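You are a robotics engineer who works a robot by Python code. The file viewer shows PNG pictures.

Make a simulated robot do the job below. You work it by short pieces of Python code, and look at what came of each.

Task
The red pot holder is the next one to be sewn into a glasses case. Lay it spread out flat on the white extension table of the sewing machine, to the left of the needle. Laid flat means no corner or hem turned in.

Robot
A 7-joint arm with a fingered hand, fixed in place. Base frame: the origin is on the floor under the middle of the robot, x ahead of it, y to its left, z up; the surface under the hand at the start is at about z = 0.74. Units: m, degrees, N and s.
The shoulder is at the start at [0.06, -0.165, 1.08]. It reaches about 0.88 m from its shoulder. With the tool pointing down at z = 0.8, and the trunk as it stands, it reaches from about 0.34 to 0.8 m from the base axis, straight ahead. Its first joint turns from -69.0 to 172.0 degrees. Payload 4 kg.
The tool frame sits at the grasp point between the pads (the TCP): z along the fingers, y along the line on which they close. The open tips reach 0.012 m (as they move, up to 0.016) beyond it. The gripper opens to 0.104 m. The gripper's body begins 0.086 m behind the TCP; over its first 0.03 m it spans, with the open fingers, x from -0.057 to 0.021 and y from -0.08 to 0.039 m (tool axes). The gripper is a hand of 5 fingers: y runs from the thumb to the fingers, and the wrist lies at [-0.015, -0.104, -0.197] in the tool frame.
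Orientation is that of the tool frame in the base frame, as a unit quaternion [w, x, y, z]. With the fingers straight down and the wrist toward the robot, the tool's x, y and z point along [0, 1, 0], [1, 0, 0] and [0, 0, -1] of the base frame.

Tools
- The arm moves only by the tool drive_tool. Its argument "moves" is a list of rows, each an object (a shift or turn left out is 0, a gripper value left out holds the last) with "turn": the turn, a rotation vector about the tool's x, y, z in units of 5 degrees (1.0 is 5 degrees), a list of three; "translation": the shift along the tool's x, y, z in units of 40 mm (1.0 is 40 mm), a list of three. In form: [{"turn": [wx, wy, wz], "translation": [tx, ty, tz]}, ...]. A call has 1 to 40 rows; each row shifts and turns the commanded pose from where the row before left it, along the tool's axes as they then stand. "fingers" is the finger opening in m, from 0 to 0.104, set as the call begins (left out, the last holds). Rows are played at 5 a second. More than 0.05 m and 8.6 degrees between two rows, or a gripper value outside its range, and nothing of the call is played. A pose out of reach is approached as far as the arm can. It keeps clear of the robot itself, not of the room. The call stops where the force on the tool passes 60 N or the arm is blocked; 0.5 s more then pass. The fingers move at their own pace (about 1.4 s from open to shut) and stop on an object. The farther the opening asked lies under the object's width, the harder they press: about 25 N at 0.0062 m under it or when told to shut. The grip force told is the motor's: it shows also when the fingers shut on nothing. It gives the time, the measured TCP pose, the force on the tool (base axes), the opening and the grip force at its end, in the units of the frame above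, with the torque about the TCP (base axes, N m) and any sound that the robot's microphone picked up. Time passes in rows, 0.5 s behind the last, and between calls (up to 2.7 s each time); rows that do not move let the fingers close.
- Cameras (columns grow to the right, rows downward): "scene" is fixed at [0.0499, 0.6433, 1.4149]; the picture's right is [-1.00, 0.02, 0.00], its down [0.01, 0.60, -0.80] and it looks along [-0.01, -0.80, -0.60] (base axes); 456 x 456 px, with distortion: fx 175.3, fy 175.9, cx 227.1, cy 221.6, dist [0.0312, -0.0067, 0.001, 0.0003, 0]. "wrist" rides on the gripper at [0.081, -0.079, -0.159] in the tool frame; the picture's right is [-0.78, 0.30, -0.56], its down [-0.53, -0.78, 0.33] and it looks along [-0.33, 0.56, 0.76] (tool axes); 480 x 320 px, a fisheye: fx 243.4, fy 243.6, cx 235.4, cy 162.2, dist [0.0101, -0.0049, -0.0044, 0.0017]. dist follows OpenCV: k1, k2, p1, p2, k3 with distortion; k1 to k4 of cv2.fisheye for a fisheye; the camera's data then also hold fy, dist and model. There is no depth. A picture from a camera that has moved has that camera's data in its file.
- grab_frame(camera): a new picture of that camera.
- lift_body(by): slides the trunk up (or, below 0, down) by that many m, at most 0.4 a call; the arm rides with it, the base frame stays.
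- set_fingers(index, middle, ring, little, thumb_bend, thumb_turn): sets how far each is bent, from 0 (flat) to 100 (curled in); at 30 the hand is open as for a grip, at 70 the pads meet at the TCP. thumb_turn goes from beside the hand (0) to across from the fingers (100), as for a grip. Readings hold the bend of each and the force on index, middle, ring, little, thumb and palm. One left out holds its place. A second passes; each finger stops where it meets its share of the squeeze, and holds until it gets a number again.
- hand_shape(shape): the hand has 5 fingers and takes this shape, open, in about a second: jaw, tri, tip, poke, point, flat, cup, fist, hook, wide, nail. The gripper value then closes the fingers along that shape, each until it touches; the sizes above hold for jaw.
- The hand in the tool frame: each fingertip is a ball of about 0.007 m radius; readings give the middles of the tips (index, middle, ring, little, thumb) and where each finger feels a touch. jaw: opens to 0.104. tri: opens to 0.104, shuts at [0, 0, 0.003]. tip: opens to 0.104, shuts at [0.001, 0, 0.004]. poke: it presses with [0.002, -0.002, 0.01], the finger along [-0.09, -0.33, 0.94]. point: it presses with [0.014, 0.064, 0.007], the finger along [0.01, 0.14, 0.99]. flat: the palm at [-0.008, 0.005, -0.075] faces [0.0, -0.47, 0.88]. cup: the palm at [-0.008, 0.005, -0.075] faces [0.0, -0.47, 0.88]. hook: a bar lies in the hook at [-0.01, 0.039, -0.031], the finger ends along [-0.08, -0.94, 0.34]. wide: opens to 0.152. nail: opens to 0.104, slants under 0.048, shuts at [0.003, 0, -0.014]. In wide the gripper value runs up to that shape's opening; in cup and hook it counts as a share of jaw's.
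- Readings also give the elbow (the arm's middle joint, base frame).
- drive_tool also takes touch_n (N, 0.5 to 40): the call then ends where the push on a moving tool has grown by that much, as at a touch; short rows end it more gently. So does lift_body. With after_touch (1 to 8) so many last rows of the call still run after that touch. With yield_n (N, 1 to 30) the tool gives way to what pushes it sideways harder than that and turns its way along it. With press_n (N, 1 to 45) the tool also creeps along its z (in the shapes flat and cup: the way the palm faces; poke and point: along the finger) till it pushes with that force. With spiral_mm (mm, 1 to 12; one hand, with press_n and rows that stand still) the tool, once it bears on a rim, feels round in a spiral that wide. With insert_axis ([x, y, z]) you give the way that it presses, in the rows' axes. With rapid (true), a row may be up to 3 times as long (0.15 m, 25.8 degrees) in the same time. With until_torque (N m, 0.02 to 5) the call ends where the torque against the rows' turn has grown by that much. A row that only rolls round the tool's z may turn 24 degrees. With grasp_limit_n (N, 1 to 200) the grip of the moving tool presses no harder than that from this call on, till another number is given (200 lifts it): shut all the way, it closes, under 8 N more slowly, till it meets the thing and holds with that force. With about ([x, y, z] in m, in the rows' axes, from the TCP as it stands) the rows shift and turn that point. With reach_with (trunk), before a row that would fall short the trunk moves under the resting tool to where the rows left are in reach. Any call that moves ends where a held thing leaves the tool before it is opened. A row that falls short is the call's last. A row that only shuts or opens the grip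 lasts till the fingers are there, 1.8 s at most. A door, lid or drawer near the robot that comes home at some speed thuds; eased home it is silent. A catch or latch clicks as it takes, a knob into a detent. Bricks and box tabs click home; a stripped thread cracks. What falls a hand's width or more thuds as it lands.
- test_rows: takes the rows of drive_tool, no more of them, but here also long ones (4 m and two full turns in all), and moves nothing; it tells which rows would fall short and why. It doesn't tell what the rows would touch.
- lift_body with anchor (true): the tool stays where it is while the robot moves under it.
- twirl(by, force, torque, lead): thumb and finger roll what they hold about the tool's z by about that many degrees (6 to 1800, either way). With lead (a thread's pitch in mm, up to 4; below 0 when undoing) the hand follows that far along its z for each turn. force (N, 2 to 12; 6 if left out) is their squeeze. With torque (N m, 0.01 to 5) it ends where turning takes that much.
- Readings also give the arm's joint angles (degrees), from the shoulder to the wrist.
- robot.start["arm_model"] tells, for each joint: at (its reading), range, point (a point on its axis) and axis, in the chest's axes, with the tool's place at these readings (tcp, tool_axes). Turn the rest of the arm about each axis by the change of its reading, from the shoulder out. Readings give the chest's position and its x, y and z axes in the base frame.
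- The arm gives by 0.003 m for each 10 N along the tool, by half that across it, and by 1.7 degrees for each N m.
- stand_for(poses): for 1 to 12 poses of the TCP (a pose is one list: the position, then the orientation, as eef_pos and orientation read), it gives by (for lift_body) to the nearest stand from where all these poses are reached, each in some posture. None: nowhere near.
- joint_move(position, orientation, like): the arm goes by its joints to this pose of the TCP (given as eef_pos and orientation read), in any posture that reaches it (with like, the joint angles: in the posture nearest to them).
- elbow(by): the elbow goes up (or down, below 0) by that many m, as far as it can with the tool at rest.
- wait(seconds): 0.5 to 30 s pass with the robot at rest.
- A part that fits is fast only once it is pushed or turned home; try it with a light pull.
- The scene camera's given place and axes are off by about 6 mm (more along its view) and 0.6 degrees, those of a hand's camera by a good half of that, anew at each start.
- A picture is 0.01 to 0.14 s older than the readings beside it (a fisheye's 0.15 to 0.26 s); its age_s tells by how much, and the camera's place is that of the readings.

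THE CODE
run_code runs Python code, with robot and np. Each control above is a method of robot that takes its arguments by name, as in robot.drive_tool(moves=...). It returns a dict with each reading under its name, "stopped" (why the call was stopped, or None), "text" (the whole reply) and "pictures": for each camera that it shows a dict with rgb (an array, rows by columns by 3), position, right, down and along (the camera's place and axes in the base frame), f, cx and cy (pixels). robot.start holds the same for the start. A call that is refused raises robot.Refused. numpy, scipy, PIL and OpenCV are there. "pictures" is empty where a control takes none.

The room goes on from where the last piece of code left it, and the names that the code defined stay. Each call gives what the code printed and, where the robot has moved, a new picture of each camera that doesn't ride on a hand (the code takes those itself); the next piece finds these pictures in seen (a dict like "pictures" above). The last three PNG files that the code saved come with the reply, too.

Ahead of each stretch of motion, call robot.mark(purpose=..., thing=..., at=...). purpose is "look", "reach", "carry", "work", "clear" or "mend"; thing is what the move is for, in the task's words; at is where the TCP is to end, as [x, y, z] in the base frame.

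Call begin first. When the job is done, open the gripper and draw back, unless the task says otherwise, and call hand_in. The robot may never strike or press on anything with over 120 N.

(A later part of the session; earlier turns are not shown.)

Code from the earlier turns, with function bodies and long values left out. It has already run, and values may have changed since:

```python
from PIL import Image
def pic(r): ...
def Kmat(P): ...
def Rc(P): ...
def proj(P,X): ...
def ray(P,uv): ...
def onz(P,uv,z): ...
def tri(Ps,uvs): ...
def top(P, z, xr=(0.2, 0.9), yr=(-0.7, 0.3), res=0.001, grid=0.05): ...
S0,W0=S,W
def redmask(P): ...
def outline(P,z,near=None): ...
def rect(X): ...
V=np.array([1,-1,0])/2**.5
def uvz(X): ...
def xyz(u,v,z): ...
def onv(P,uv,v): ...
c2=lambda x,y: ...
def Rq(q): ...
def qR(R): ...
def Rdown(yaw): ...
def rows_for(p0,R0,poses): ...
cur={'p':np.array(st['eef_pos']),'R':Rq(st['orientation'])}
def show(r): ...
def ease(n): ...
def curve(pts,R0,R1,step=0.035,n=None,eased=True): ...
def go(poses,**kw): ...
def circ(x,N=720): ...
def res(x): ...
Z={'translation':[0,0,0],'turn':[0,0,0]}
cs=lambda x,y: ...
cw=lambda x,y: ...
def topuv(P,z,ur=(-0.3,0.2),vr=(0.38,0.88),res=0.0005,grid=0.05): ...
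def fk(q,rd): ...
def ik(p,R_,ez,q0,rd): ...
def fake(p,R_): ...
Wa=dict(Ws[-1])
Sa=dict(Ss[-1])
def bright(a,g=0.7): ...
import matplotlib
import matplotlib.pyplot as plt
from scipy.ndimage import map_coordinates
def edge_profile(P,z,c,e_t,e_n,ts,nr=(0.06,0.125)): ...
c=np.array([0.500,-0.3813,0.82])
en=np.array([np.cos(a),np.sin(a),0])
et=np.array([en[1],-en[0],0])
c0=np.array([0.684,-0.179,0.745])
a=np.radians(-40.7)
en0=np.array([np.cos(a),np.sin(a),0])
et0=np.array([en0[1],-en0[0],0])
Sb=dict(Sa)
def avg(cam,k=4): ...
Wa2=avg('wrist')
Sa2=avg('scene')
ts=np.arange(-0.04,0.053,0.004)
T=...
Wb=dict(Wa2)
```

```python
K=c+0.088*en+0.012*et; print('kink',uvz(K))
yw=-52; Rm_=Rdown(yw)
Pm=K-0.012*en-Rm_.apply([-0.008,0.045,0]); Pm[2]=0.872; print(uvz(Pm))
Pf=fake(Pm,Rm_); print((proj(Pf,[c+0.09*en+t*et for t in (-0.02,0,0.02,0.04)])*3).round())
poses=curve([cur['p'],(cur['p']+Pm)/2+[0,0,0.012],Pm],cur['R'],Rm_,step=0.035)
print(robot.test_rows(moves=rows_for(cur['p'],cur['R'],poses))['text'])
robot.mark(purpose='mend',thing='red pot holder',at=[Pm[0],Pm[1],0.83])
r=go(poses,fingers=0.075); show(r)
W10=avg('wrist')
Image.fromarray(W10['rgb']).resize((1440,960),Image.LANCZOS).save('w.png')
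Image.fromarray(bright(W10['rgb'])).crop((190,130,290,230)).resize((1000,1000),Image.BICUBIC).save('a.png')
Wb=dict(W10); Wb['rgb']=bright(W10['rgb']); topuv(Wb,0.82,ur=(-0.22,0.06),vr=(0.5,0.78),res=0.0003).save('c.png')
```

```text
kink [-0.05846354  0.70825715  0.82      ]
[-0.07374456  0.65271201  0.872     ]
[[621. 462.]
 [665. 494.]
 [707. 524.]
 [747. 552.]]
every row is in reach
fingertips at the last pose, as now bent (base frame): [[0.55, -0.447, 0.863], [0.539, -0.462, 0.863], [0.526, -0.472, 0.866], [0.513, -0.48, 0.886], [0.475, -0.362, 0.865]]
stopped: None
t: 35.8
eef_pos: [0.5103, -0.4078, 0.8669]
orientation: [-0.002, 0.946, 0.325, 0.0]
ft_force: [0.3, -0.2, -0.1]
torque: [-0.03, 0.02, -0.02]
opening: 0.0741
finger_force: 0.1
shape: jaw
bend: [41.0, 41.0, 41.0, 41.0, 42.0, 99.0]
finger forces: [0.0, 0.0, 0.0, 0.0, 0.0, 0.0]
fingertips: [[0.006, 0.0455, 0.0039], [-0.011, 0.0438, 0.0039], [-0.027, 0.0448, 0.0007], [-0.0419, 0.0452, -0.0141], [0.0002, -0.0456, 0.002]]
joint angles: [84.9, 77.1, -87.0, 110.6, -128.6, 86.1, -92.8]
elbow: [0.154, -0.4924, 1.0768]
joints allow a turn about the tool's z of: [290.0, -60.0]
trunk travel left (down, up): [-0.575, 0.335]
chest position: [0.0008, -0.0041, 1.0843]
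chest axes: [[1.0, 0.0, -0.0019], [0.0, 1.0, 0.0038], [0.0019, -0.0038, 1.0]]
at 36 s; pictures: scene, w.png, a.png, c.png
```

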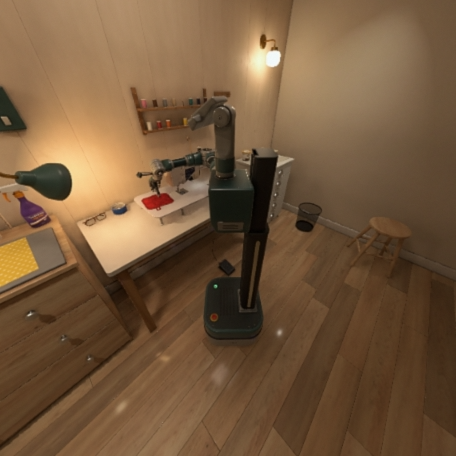

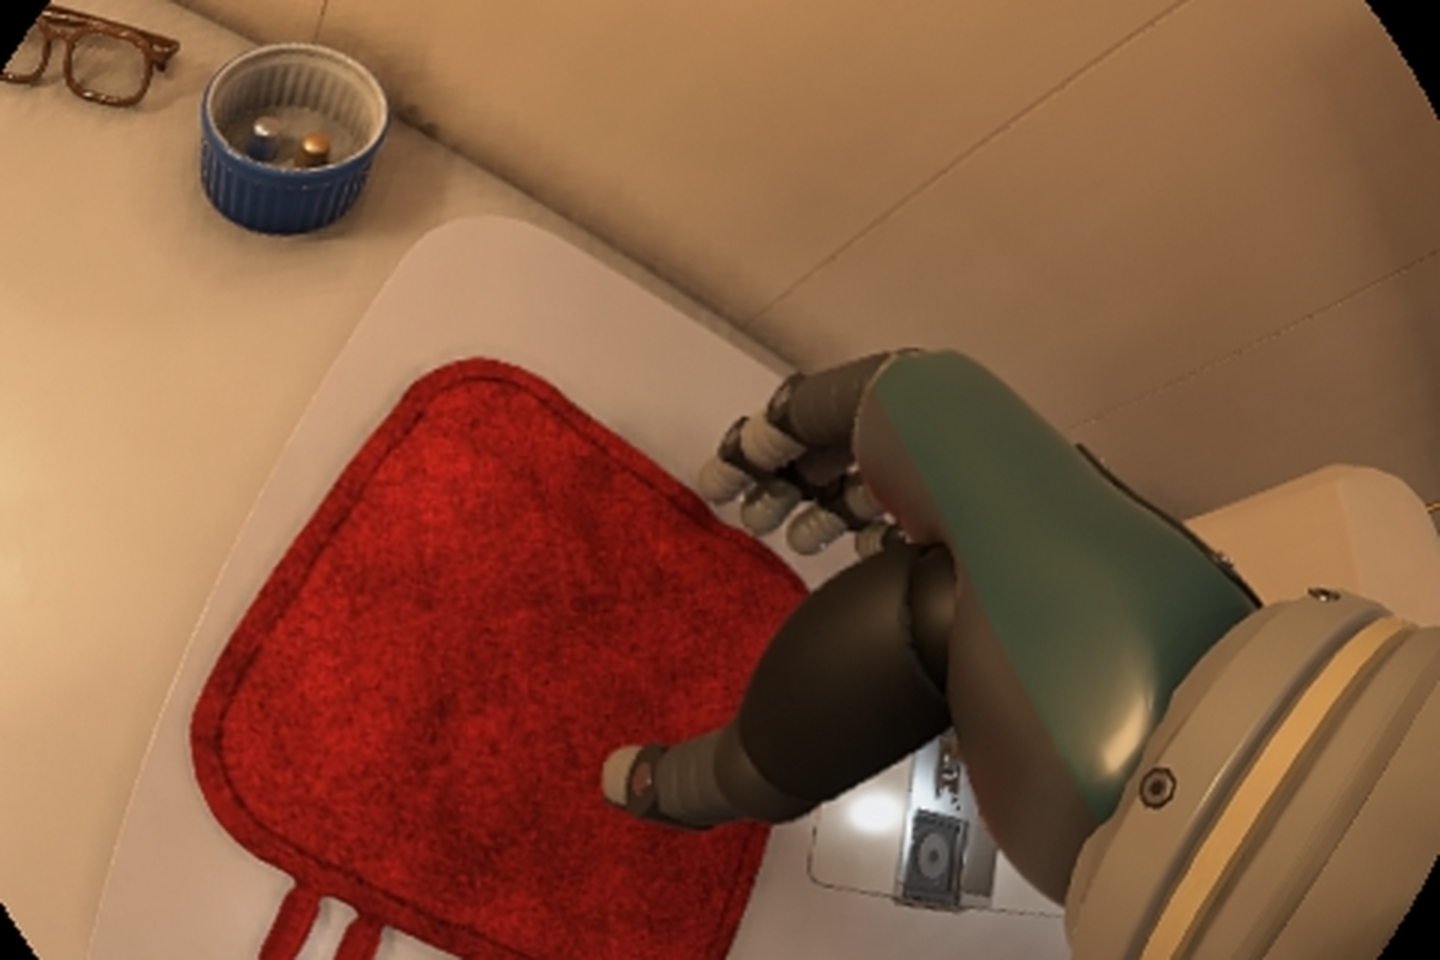

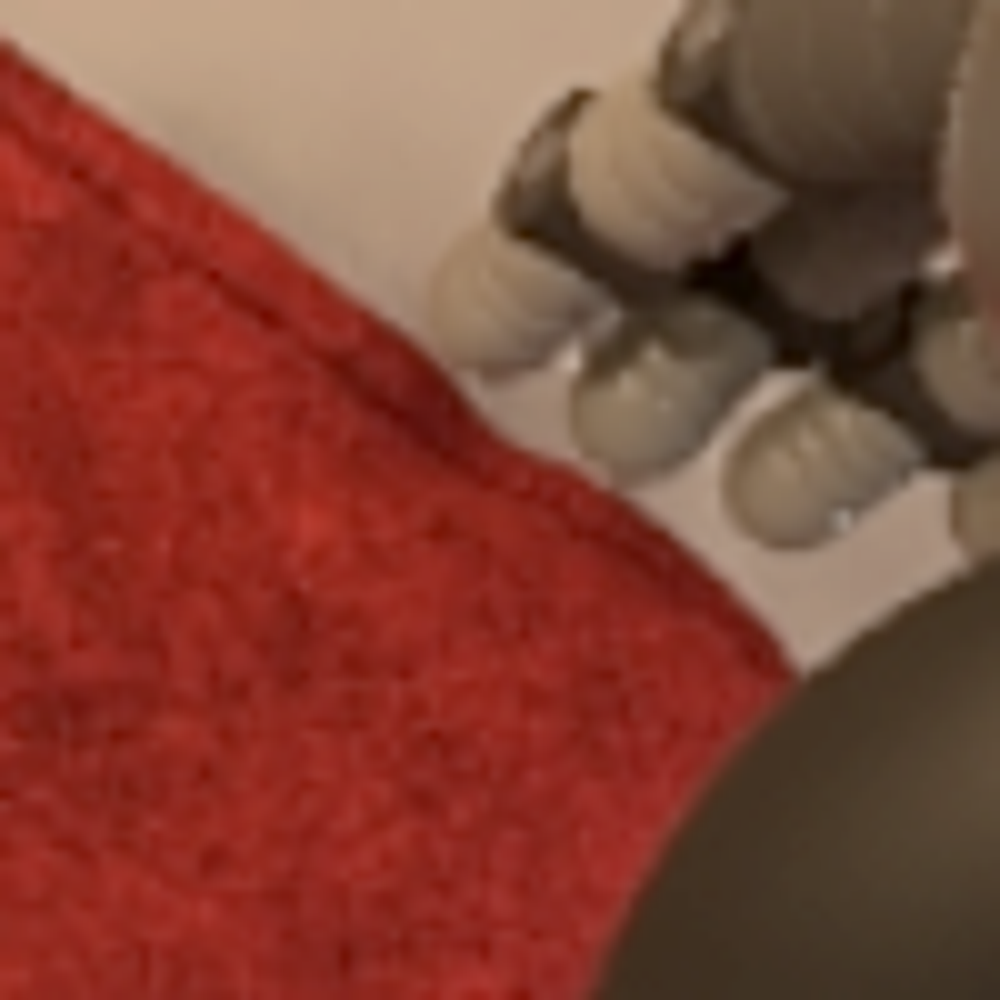

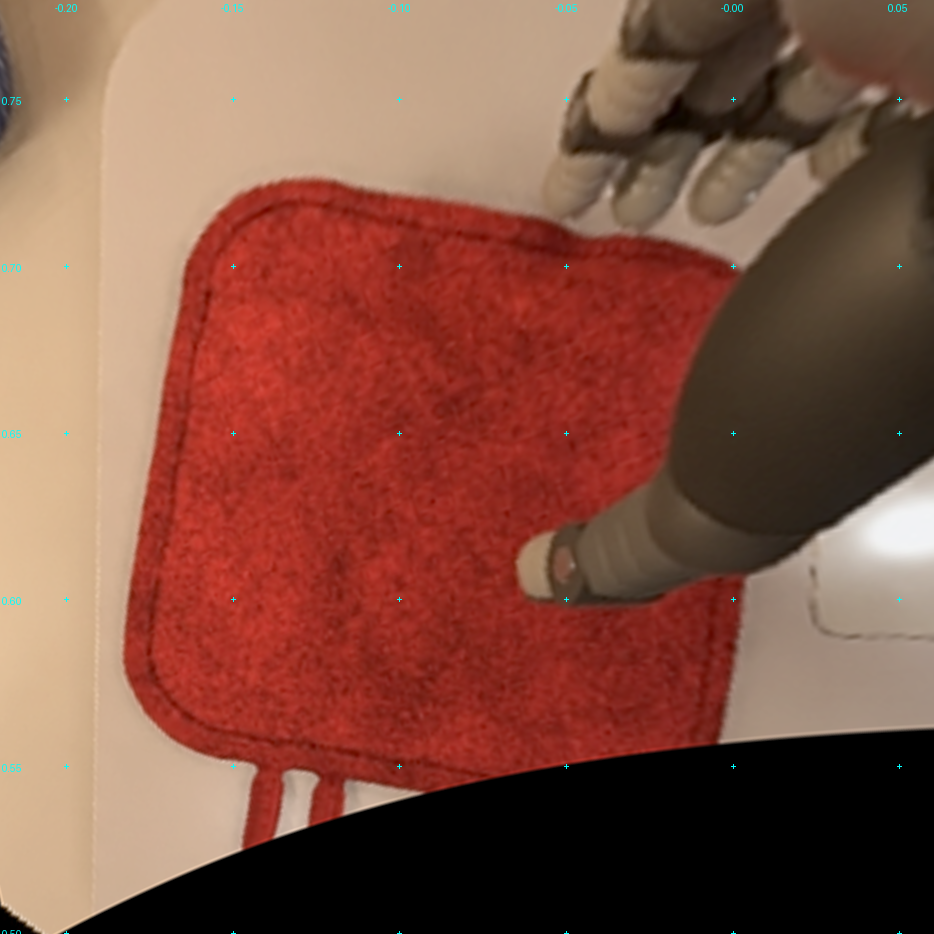

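```python
tgt=np.array(r['eef_pos'])+0.008*en; tgt[2]=0.842
off=cur['p']-np.array(r['eef_pos']); print(off)
robot.mark(purpose='mend',thing='red pot holder',at=[tgt[0],tgt[1],0.831])
p0=cur['p'].copy(); tg=tgt+[off[0]*0.5,off[1]*0.5,0]
poses=[(p0+(tg-p0)*s,Rm_) for s in (0.2,0.4,0.6,0.8,1.0)]+[(np.r_[tg[:2],z],Rm_) for z in (0.839,0.836,0.833,0.830,0.827,0.824,0.821)]
r=go(poses,touch_n=4.0); show(r); print(uvz(np.array(r['eef_pos'])),(np.array(r['eef_pos'])-c)@en)
W11=avg('wrist',2)
Image.fromarray(W11['rgb']).resize((1440,960),Image.LANCZOS).save('w.png')
Image.fromarray(bright(W11['rgb'])).crop((200,120,300,220)).resize((1000,1000),Image.BICUBIC).save('a.png')
```

```text
[ 0.00338236 -0.00159181  0.0051    ]
stopped: stopped in row 9: the force on the tool changed by as much as was asked; the commanded pose now lies on the row's line, as far along as the tool got
t: 38.3
eef_pos: [0.5149, -0.4147, 0.8336]
orientation: [-0.001, 0.946, 0.325, -0.001]
ft_force: [1.1, 1.2, 1.7]
torque: [-0.05, -0.04, -0.01]
opening: 0.0741
finger_force: 0.1
shape: jaw
bend: [41.0, 41.0, 41.0, 41.0, 42.0, 99.0]
finger forces: [0.0, 0.0, 0.0, 0.0, 0.1, 0.1]
fingertips: [[0.006, 0.0455, 0.0039], [-0.0106, 0.0451, 0.0039], [-0.027, 0.0448, 0.0007], [-0.0419, 0.0452, -0.0141], [0.001, -0.0466, 0.0031]]
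joint angles: [81.1, 76.5, -88.4, 108.5, -131.5, 81.7, -91.1]
elbow: [0.1583, -0.4916, 1.0678]
joints allow a turn about the tool's z of: [290.0, -60.0]
trunk travel left (down, up): [-0.578, 0.332]
chest position: [0.0007, -0.0039, 1.0842]
chest axes: [[1.0, 0.0, -0.0017], [0.0, 1.0, 0.0037], [0.0017, -0.0037, 1.0]]
stopped in row 9: the force on the tool changed by as much as was asked; the commanded pose now lies on the row's line, as far along as the tool got
[-0.0708521   0.65732646  0.8336    ] 0.03576588784675906
at 38 s; pictures: scene, w.png, a.png
```

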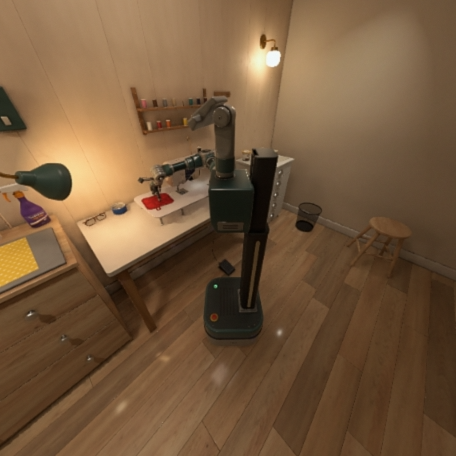

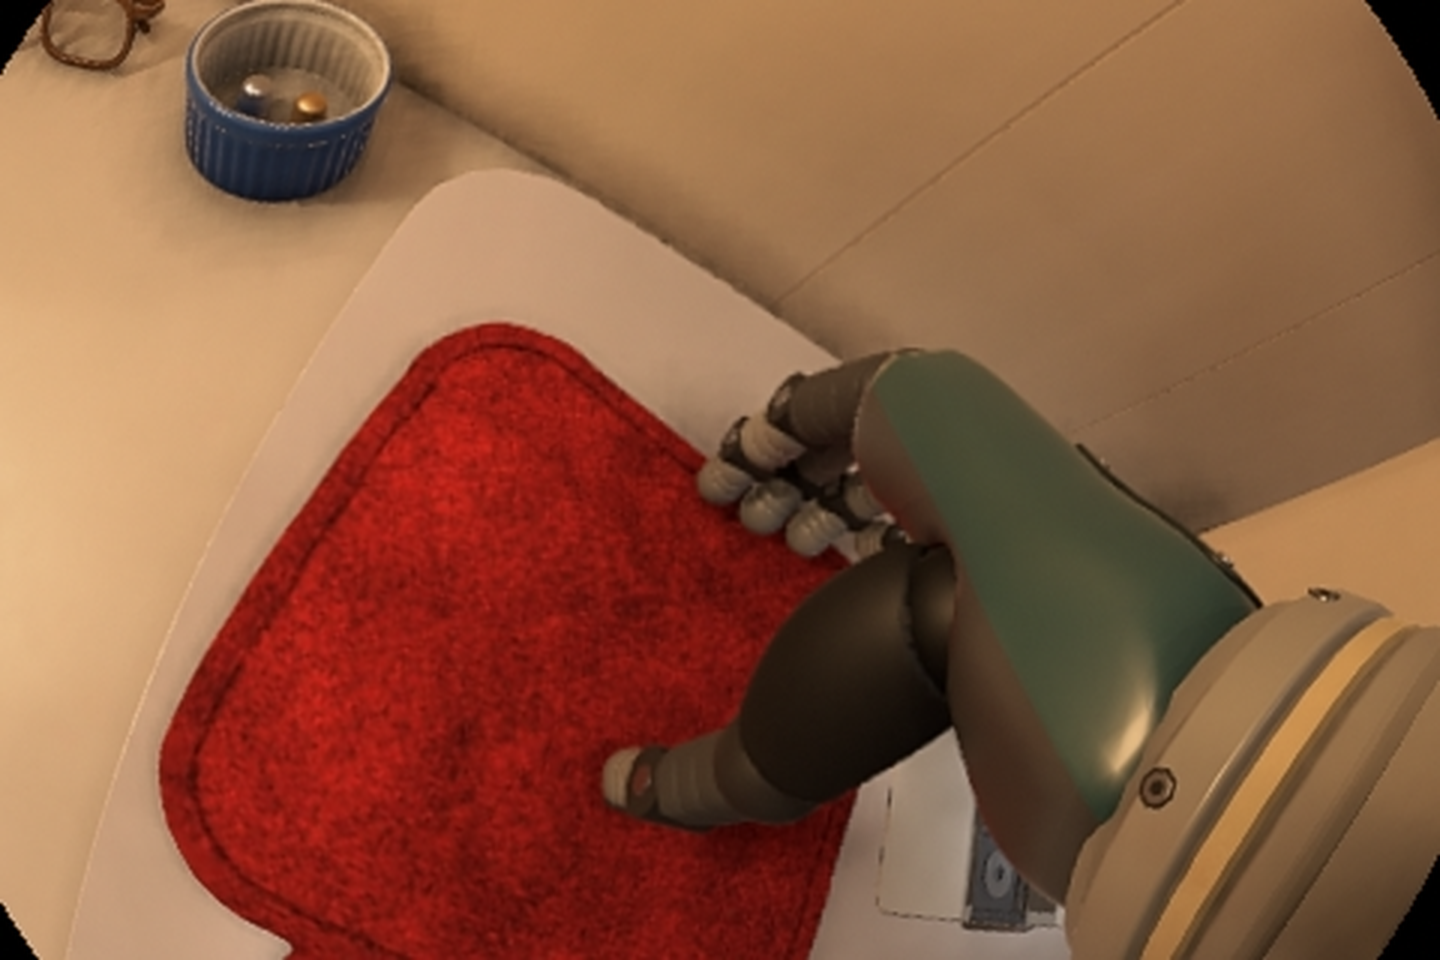

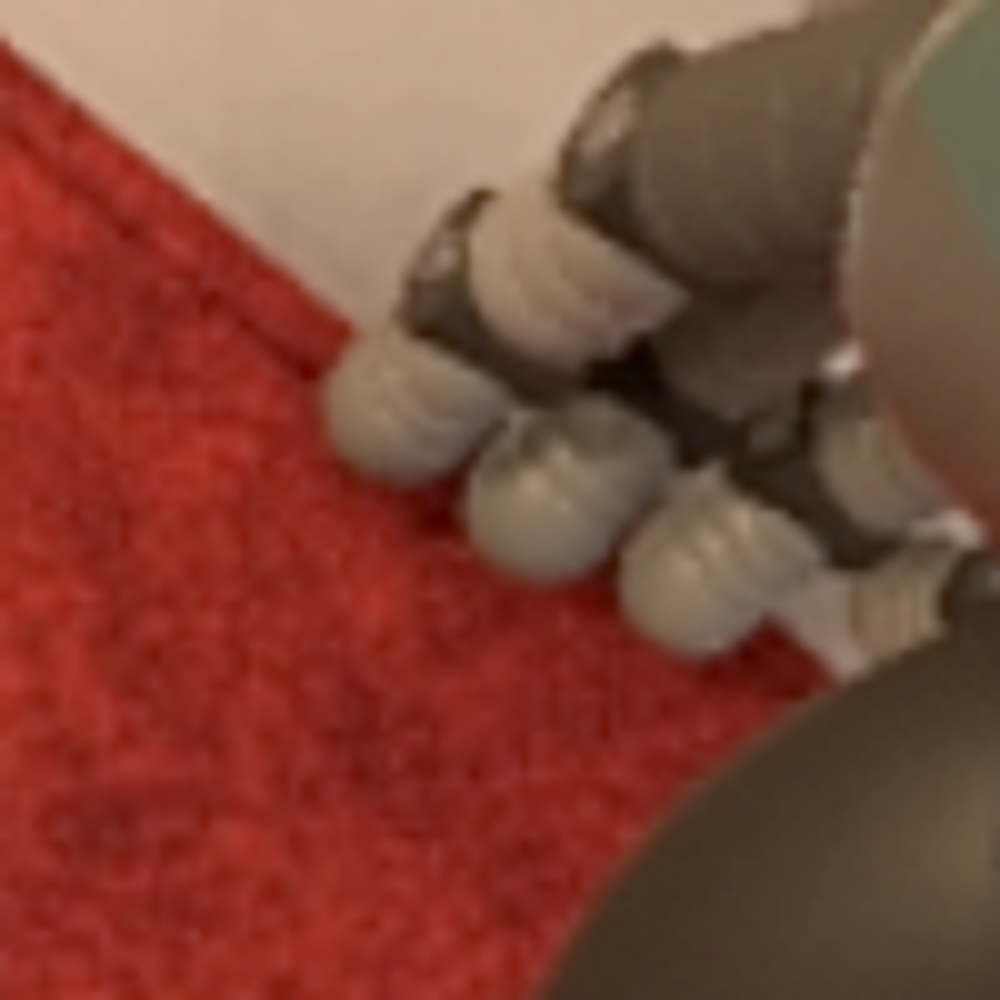

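```python
robot.mark(purpose='mend',thing='red pot holder',at=[0.515,-0.415,0.832])
r=robot.drive_tool(moves=[Z]*3,press_n=5); print(r['eef_pos'],r['ft_force'])
r=robot.drive_tool(moves=[Z]*3,press_n=5,fingers=0.087); show(r)
cur['p']=np.array(r['eef_pos']); cur['R']=Rq(r['orientation'])
W12=avg('wrist',1)
end=xyz(-0.065,0.50,1.02)
poses=curve([cur['p'],cur['p']+[0,0,0.04]-0.004*V,xyz(-0.068,0.59,0.955),end],cur['R'],Rdown(-36),step=0.035)
t=robot.test_rows(moves=rows_for(cur['p'],cur['R'],poses)); print(t['text'])
robot.mark(purpose='clear',thing='red pot holder',at=end.tolist())
r=go(poses); show(r)
Wa3=avg('wrist'); Sa3=avg('scene')
X=outline(Wa3,0.822); rc=rect(X); print(rc); Q=uvz(X); print(Q.min(0),Q.max(0))
Image.fromarray(Wa3['rgb']).resize((1440,960),Image.LANCZOS).save('w.png')
Image.fromarray(bright(Sa3['rgb'])).crop((134,184,182,216)).resize((1200,800),Image.BICUBIC).save('b.png')
Wb=dict(Wa3); Wb['rgb']=bright(Wa3['rgb']); topuv(Wb,0.822,ur=(-0.22,0.06),vr=(0.5,0.78),res=0.0003).save('c.png')
ts=np.arange(-0.056,0.057,0.004)
print((np.c_[ts,edge_profile(Wa3,0.82,c,et,en,ts,(0.06,0.13)),edge_profile(Sa3,0.82,c,et,en,ts,(0.05,0.145))]*1000).round(1))
```

```text
[0.5148, -0.4149, 0.8331] [-0.4, 0.2, 4.8]
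stopped: None
t: 40.7
eef_pos: [0.515, -0.4146, 0.8338]
orientation: [-0.002, 0.945, 0.326, -0.002]
ft_force: [0.9, -0.5, 6.2]
mean force: [-0.03, 0.38, 5.82]
torque: [-0.01, 0.01, 0.0]
opening: 0.0763
finger_force: 2.9
shape: jaw
bend: [44.0, 41.0, 43.0, 43.0, 40.0, 99.0]
finger forces: [0.0, 0.0, 0.0, 0.0, 0.0, 0.0]
fingertips: [[0.0063, 0.041, 0.0034], [-0.0111, 0.045, 0.0043], [-0.0272, 0.042, 0.0011], [-0.0417, 0.0452, -0.0129], [0.0, -0.0397, 0.0036]]
joint angles: [81.1, 76.4, -88.3, 108.2, -131.3, 81.7, -91.4]
elbow: [0.1555, -0.4905, 1.0653]
joints allow a turn about the tool's z of: [290.0, -60.0]
trunk travel left (down, up): [-0.578, 0.332]
chest position: [0.0024, -0.0037, 1.0834]
chest axes: [[1.0, 0.0, -0.0013], [0.0, 1.0, 0.0032], [0.0013, -0.0032, 1.0]]
every row is in reach
fingertips at the last pose, as now bent (base frame): [[0.436, -0.327, 1.013], [0.429, -0.343, 1.013], [0.415, -0.353, 1.016], [0.407, -0.365, 1.029], [0.365, -0.283, 1.013]]
stopped: None
t: 43.8
eef_pos: [0.3997, -0.3074, 1.0169]
orientation: [0.001, 0.891, 0.454, -0.001]
ft_force: [0.9, -0.3, 0.8]
torque: [0.0, -0.01, -0.02]
opening: 0.0883
finger_force: 0.1
shape: jaw
bend: [36.0, 37.0, 37.0, 39.0, 36.0, 98.0]
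finger forces: [0.0, 0.0, 0.0, 0.0, 0.0, 0.0]
fingertips: [[0.0051, 0.051, 0.0033], [-0.0112, 0.0521, 0.0034], [-0.0274, 0.0508, 0.0016], [-0.0425, 0.0487, -0.0154], [0.0005, -0.0503, 0.0026]]
joint angles: [98.9, 80.8, -69.1, 134.6, -106.5, 108.2, -99.2]
elbow: [0.1308, -0.4986, 1.1024]
joints allow a turn about the tool's z of: [10.0, -60.0]
trunk travel left (down, up): [-0.578, 0.332]
chest position: [0.0025, -0.004, 1.0834]
chest axes: [[1.0, 0.0, -0.0014], [0.0, 1.0, 0.0035], [0.0014, -0.0035, 1.0]]
(((0.5014615058898926, -0.3786923289299011), (0.18027758598327637, 0.1797228455543518), 33.69001388549805), 0.029708)
[-0.18570903  0.5157365   0.822     ] [0.01073521 0.72119927 0.822     ]
[[-56.   93.4  87.4]
 [-52.   93.4  87.4]
 [-48.   92.6  87.4]
 [-44.   91.8  87.4]
 [-40.   92.   86.6]
 [-36.   91.6  86.2]
 [-32.   91.4  86.8]
 [-28.   91.2  86.2]
 [-24.   91.6  85.4]
 [-20.   91.8  86.8]
 [-16.   91.4  88.6]
 [-12.   91.2  89.2]
 [ -8.   90.   88.6]
 [ -4.   89.2  87.4]
 [ -0.   88.4  86.2]
 [  4.   88.2  86.2]
 [  8.   88.8  87.2]
 [ 12.   89.6  88. ]
 [ 16.   90.8  88.2]
 [ 20.   91.2  88.8]
 [ 24.   90.   90. ]
 [ 28.   89.   88.8]
 [ 32.   88.4  84.8]
 [ 36.   88.8  84. ]
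 [ 40.   89.2  83.2]
 [ 44.   85.   82.6]
 [ 48.   80.2  83.2]
 [ 52.   74.2  84. ]
 [ 56.   80.   83. ]]
at 44 s; pictures: scene, w.png, b.png, c.png
```

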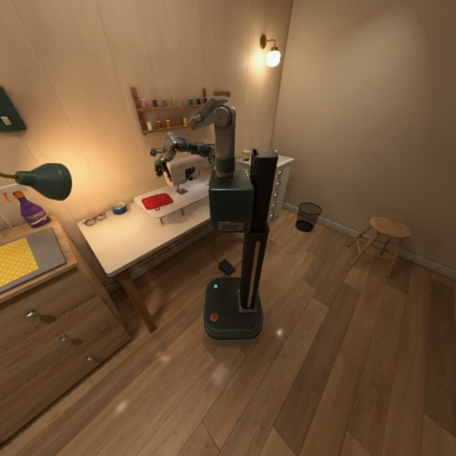

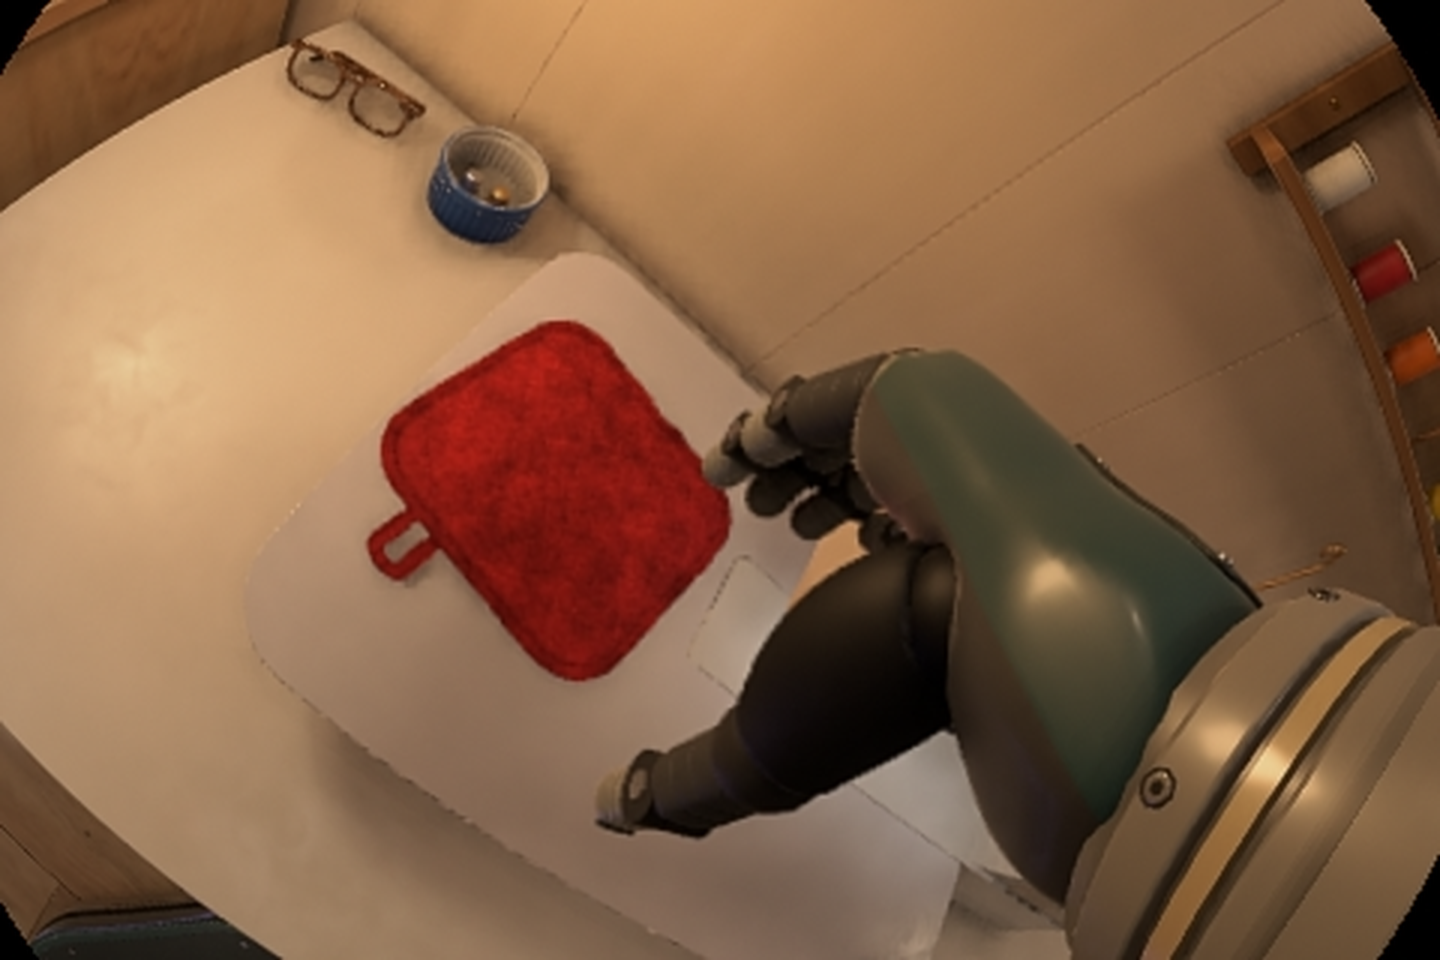

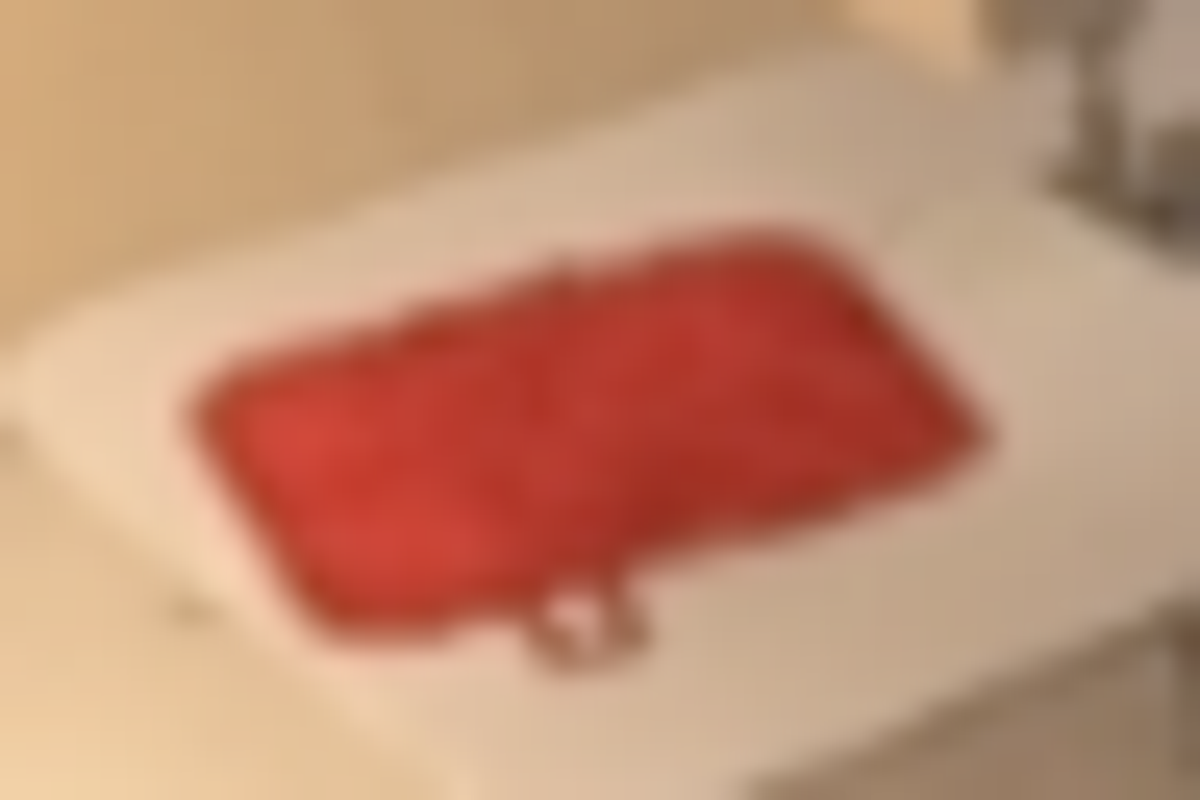

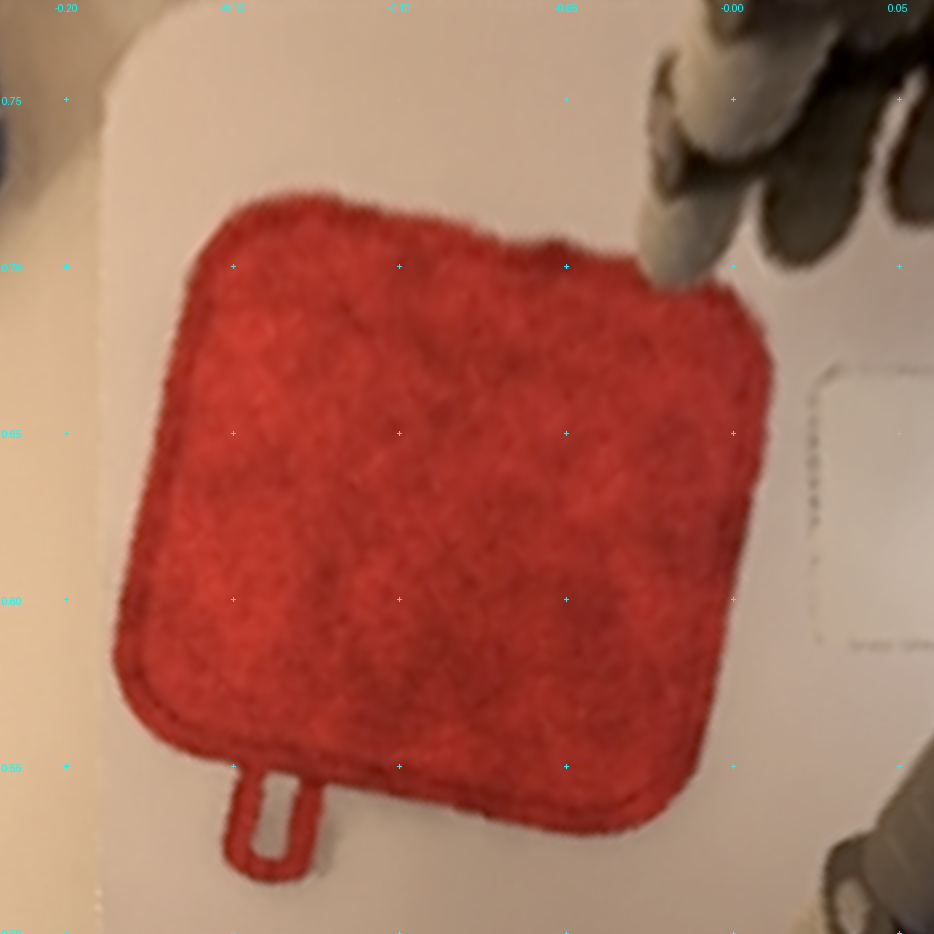

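Request:
hand_in()

```text
Handed in.
```

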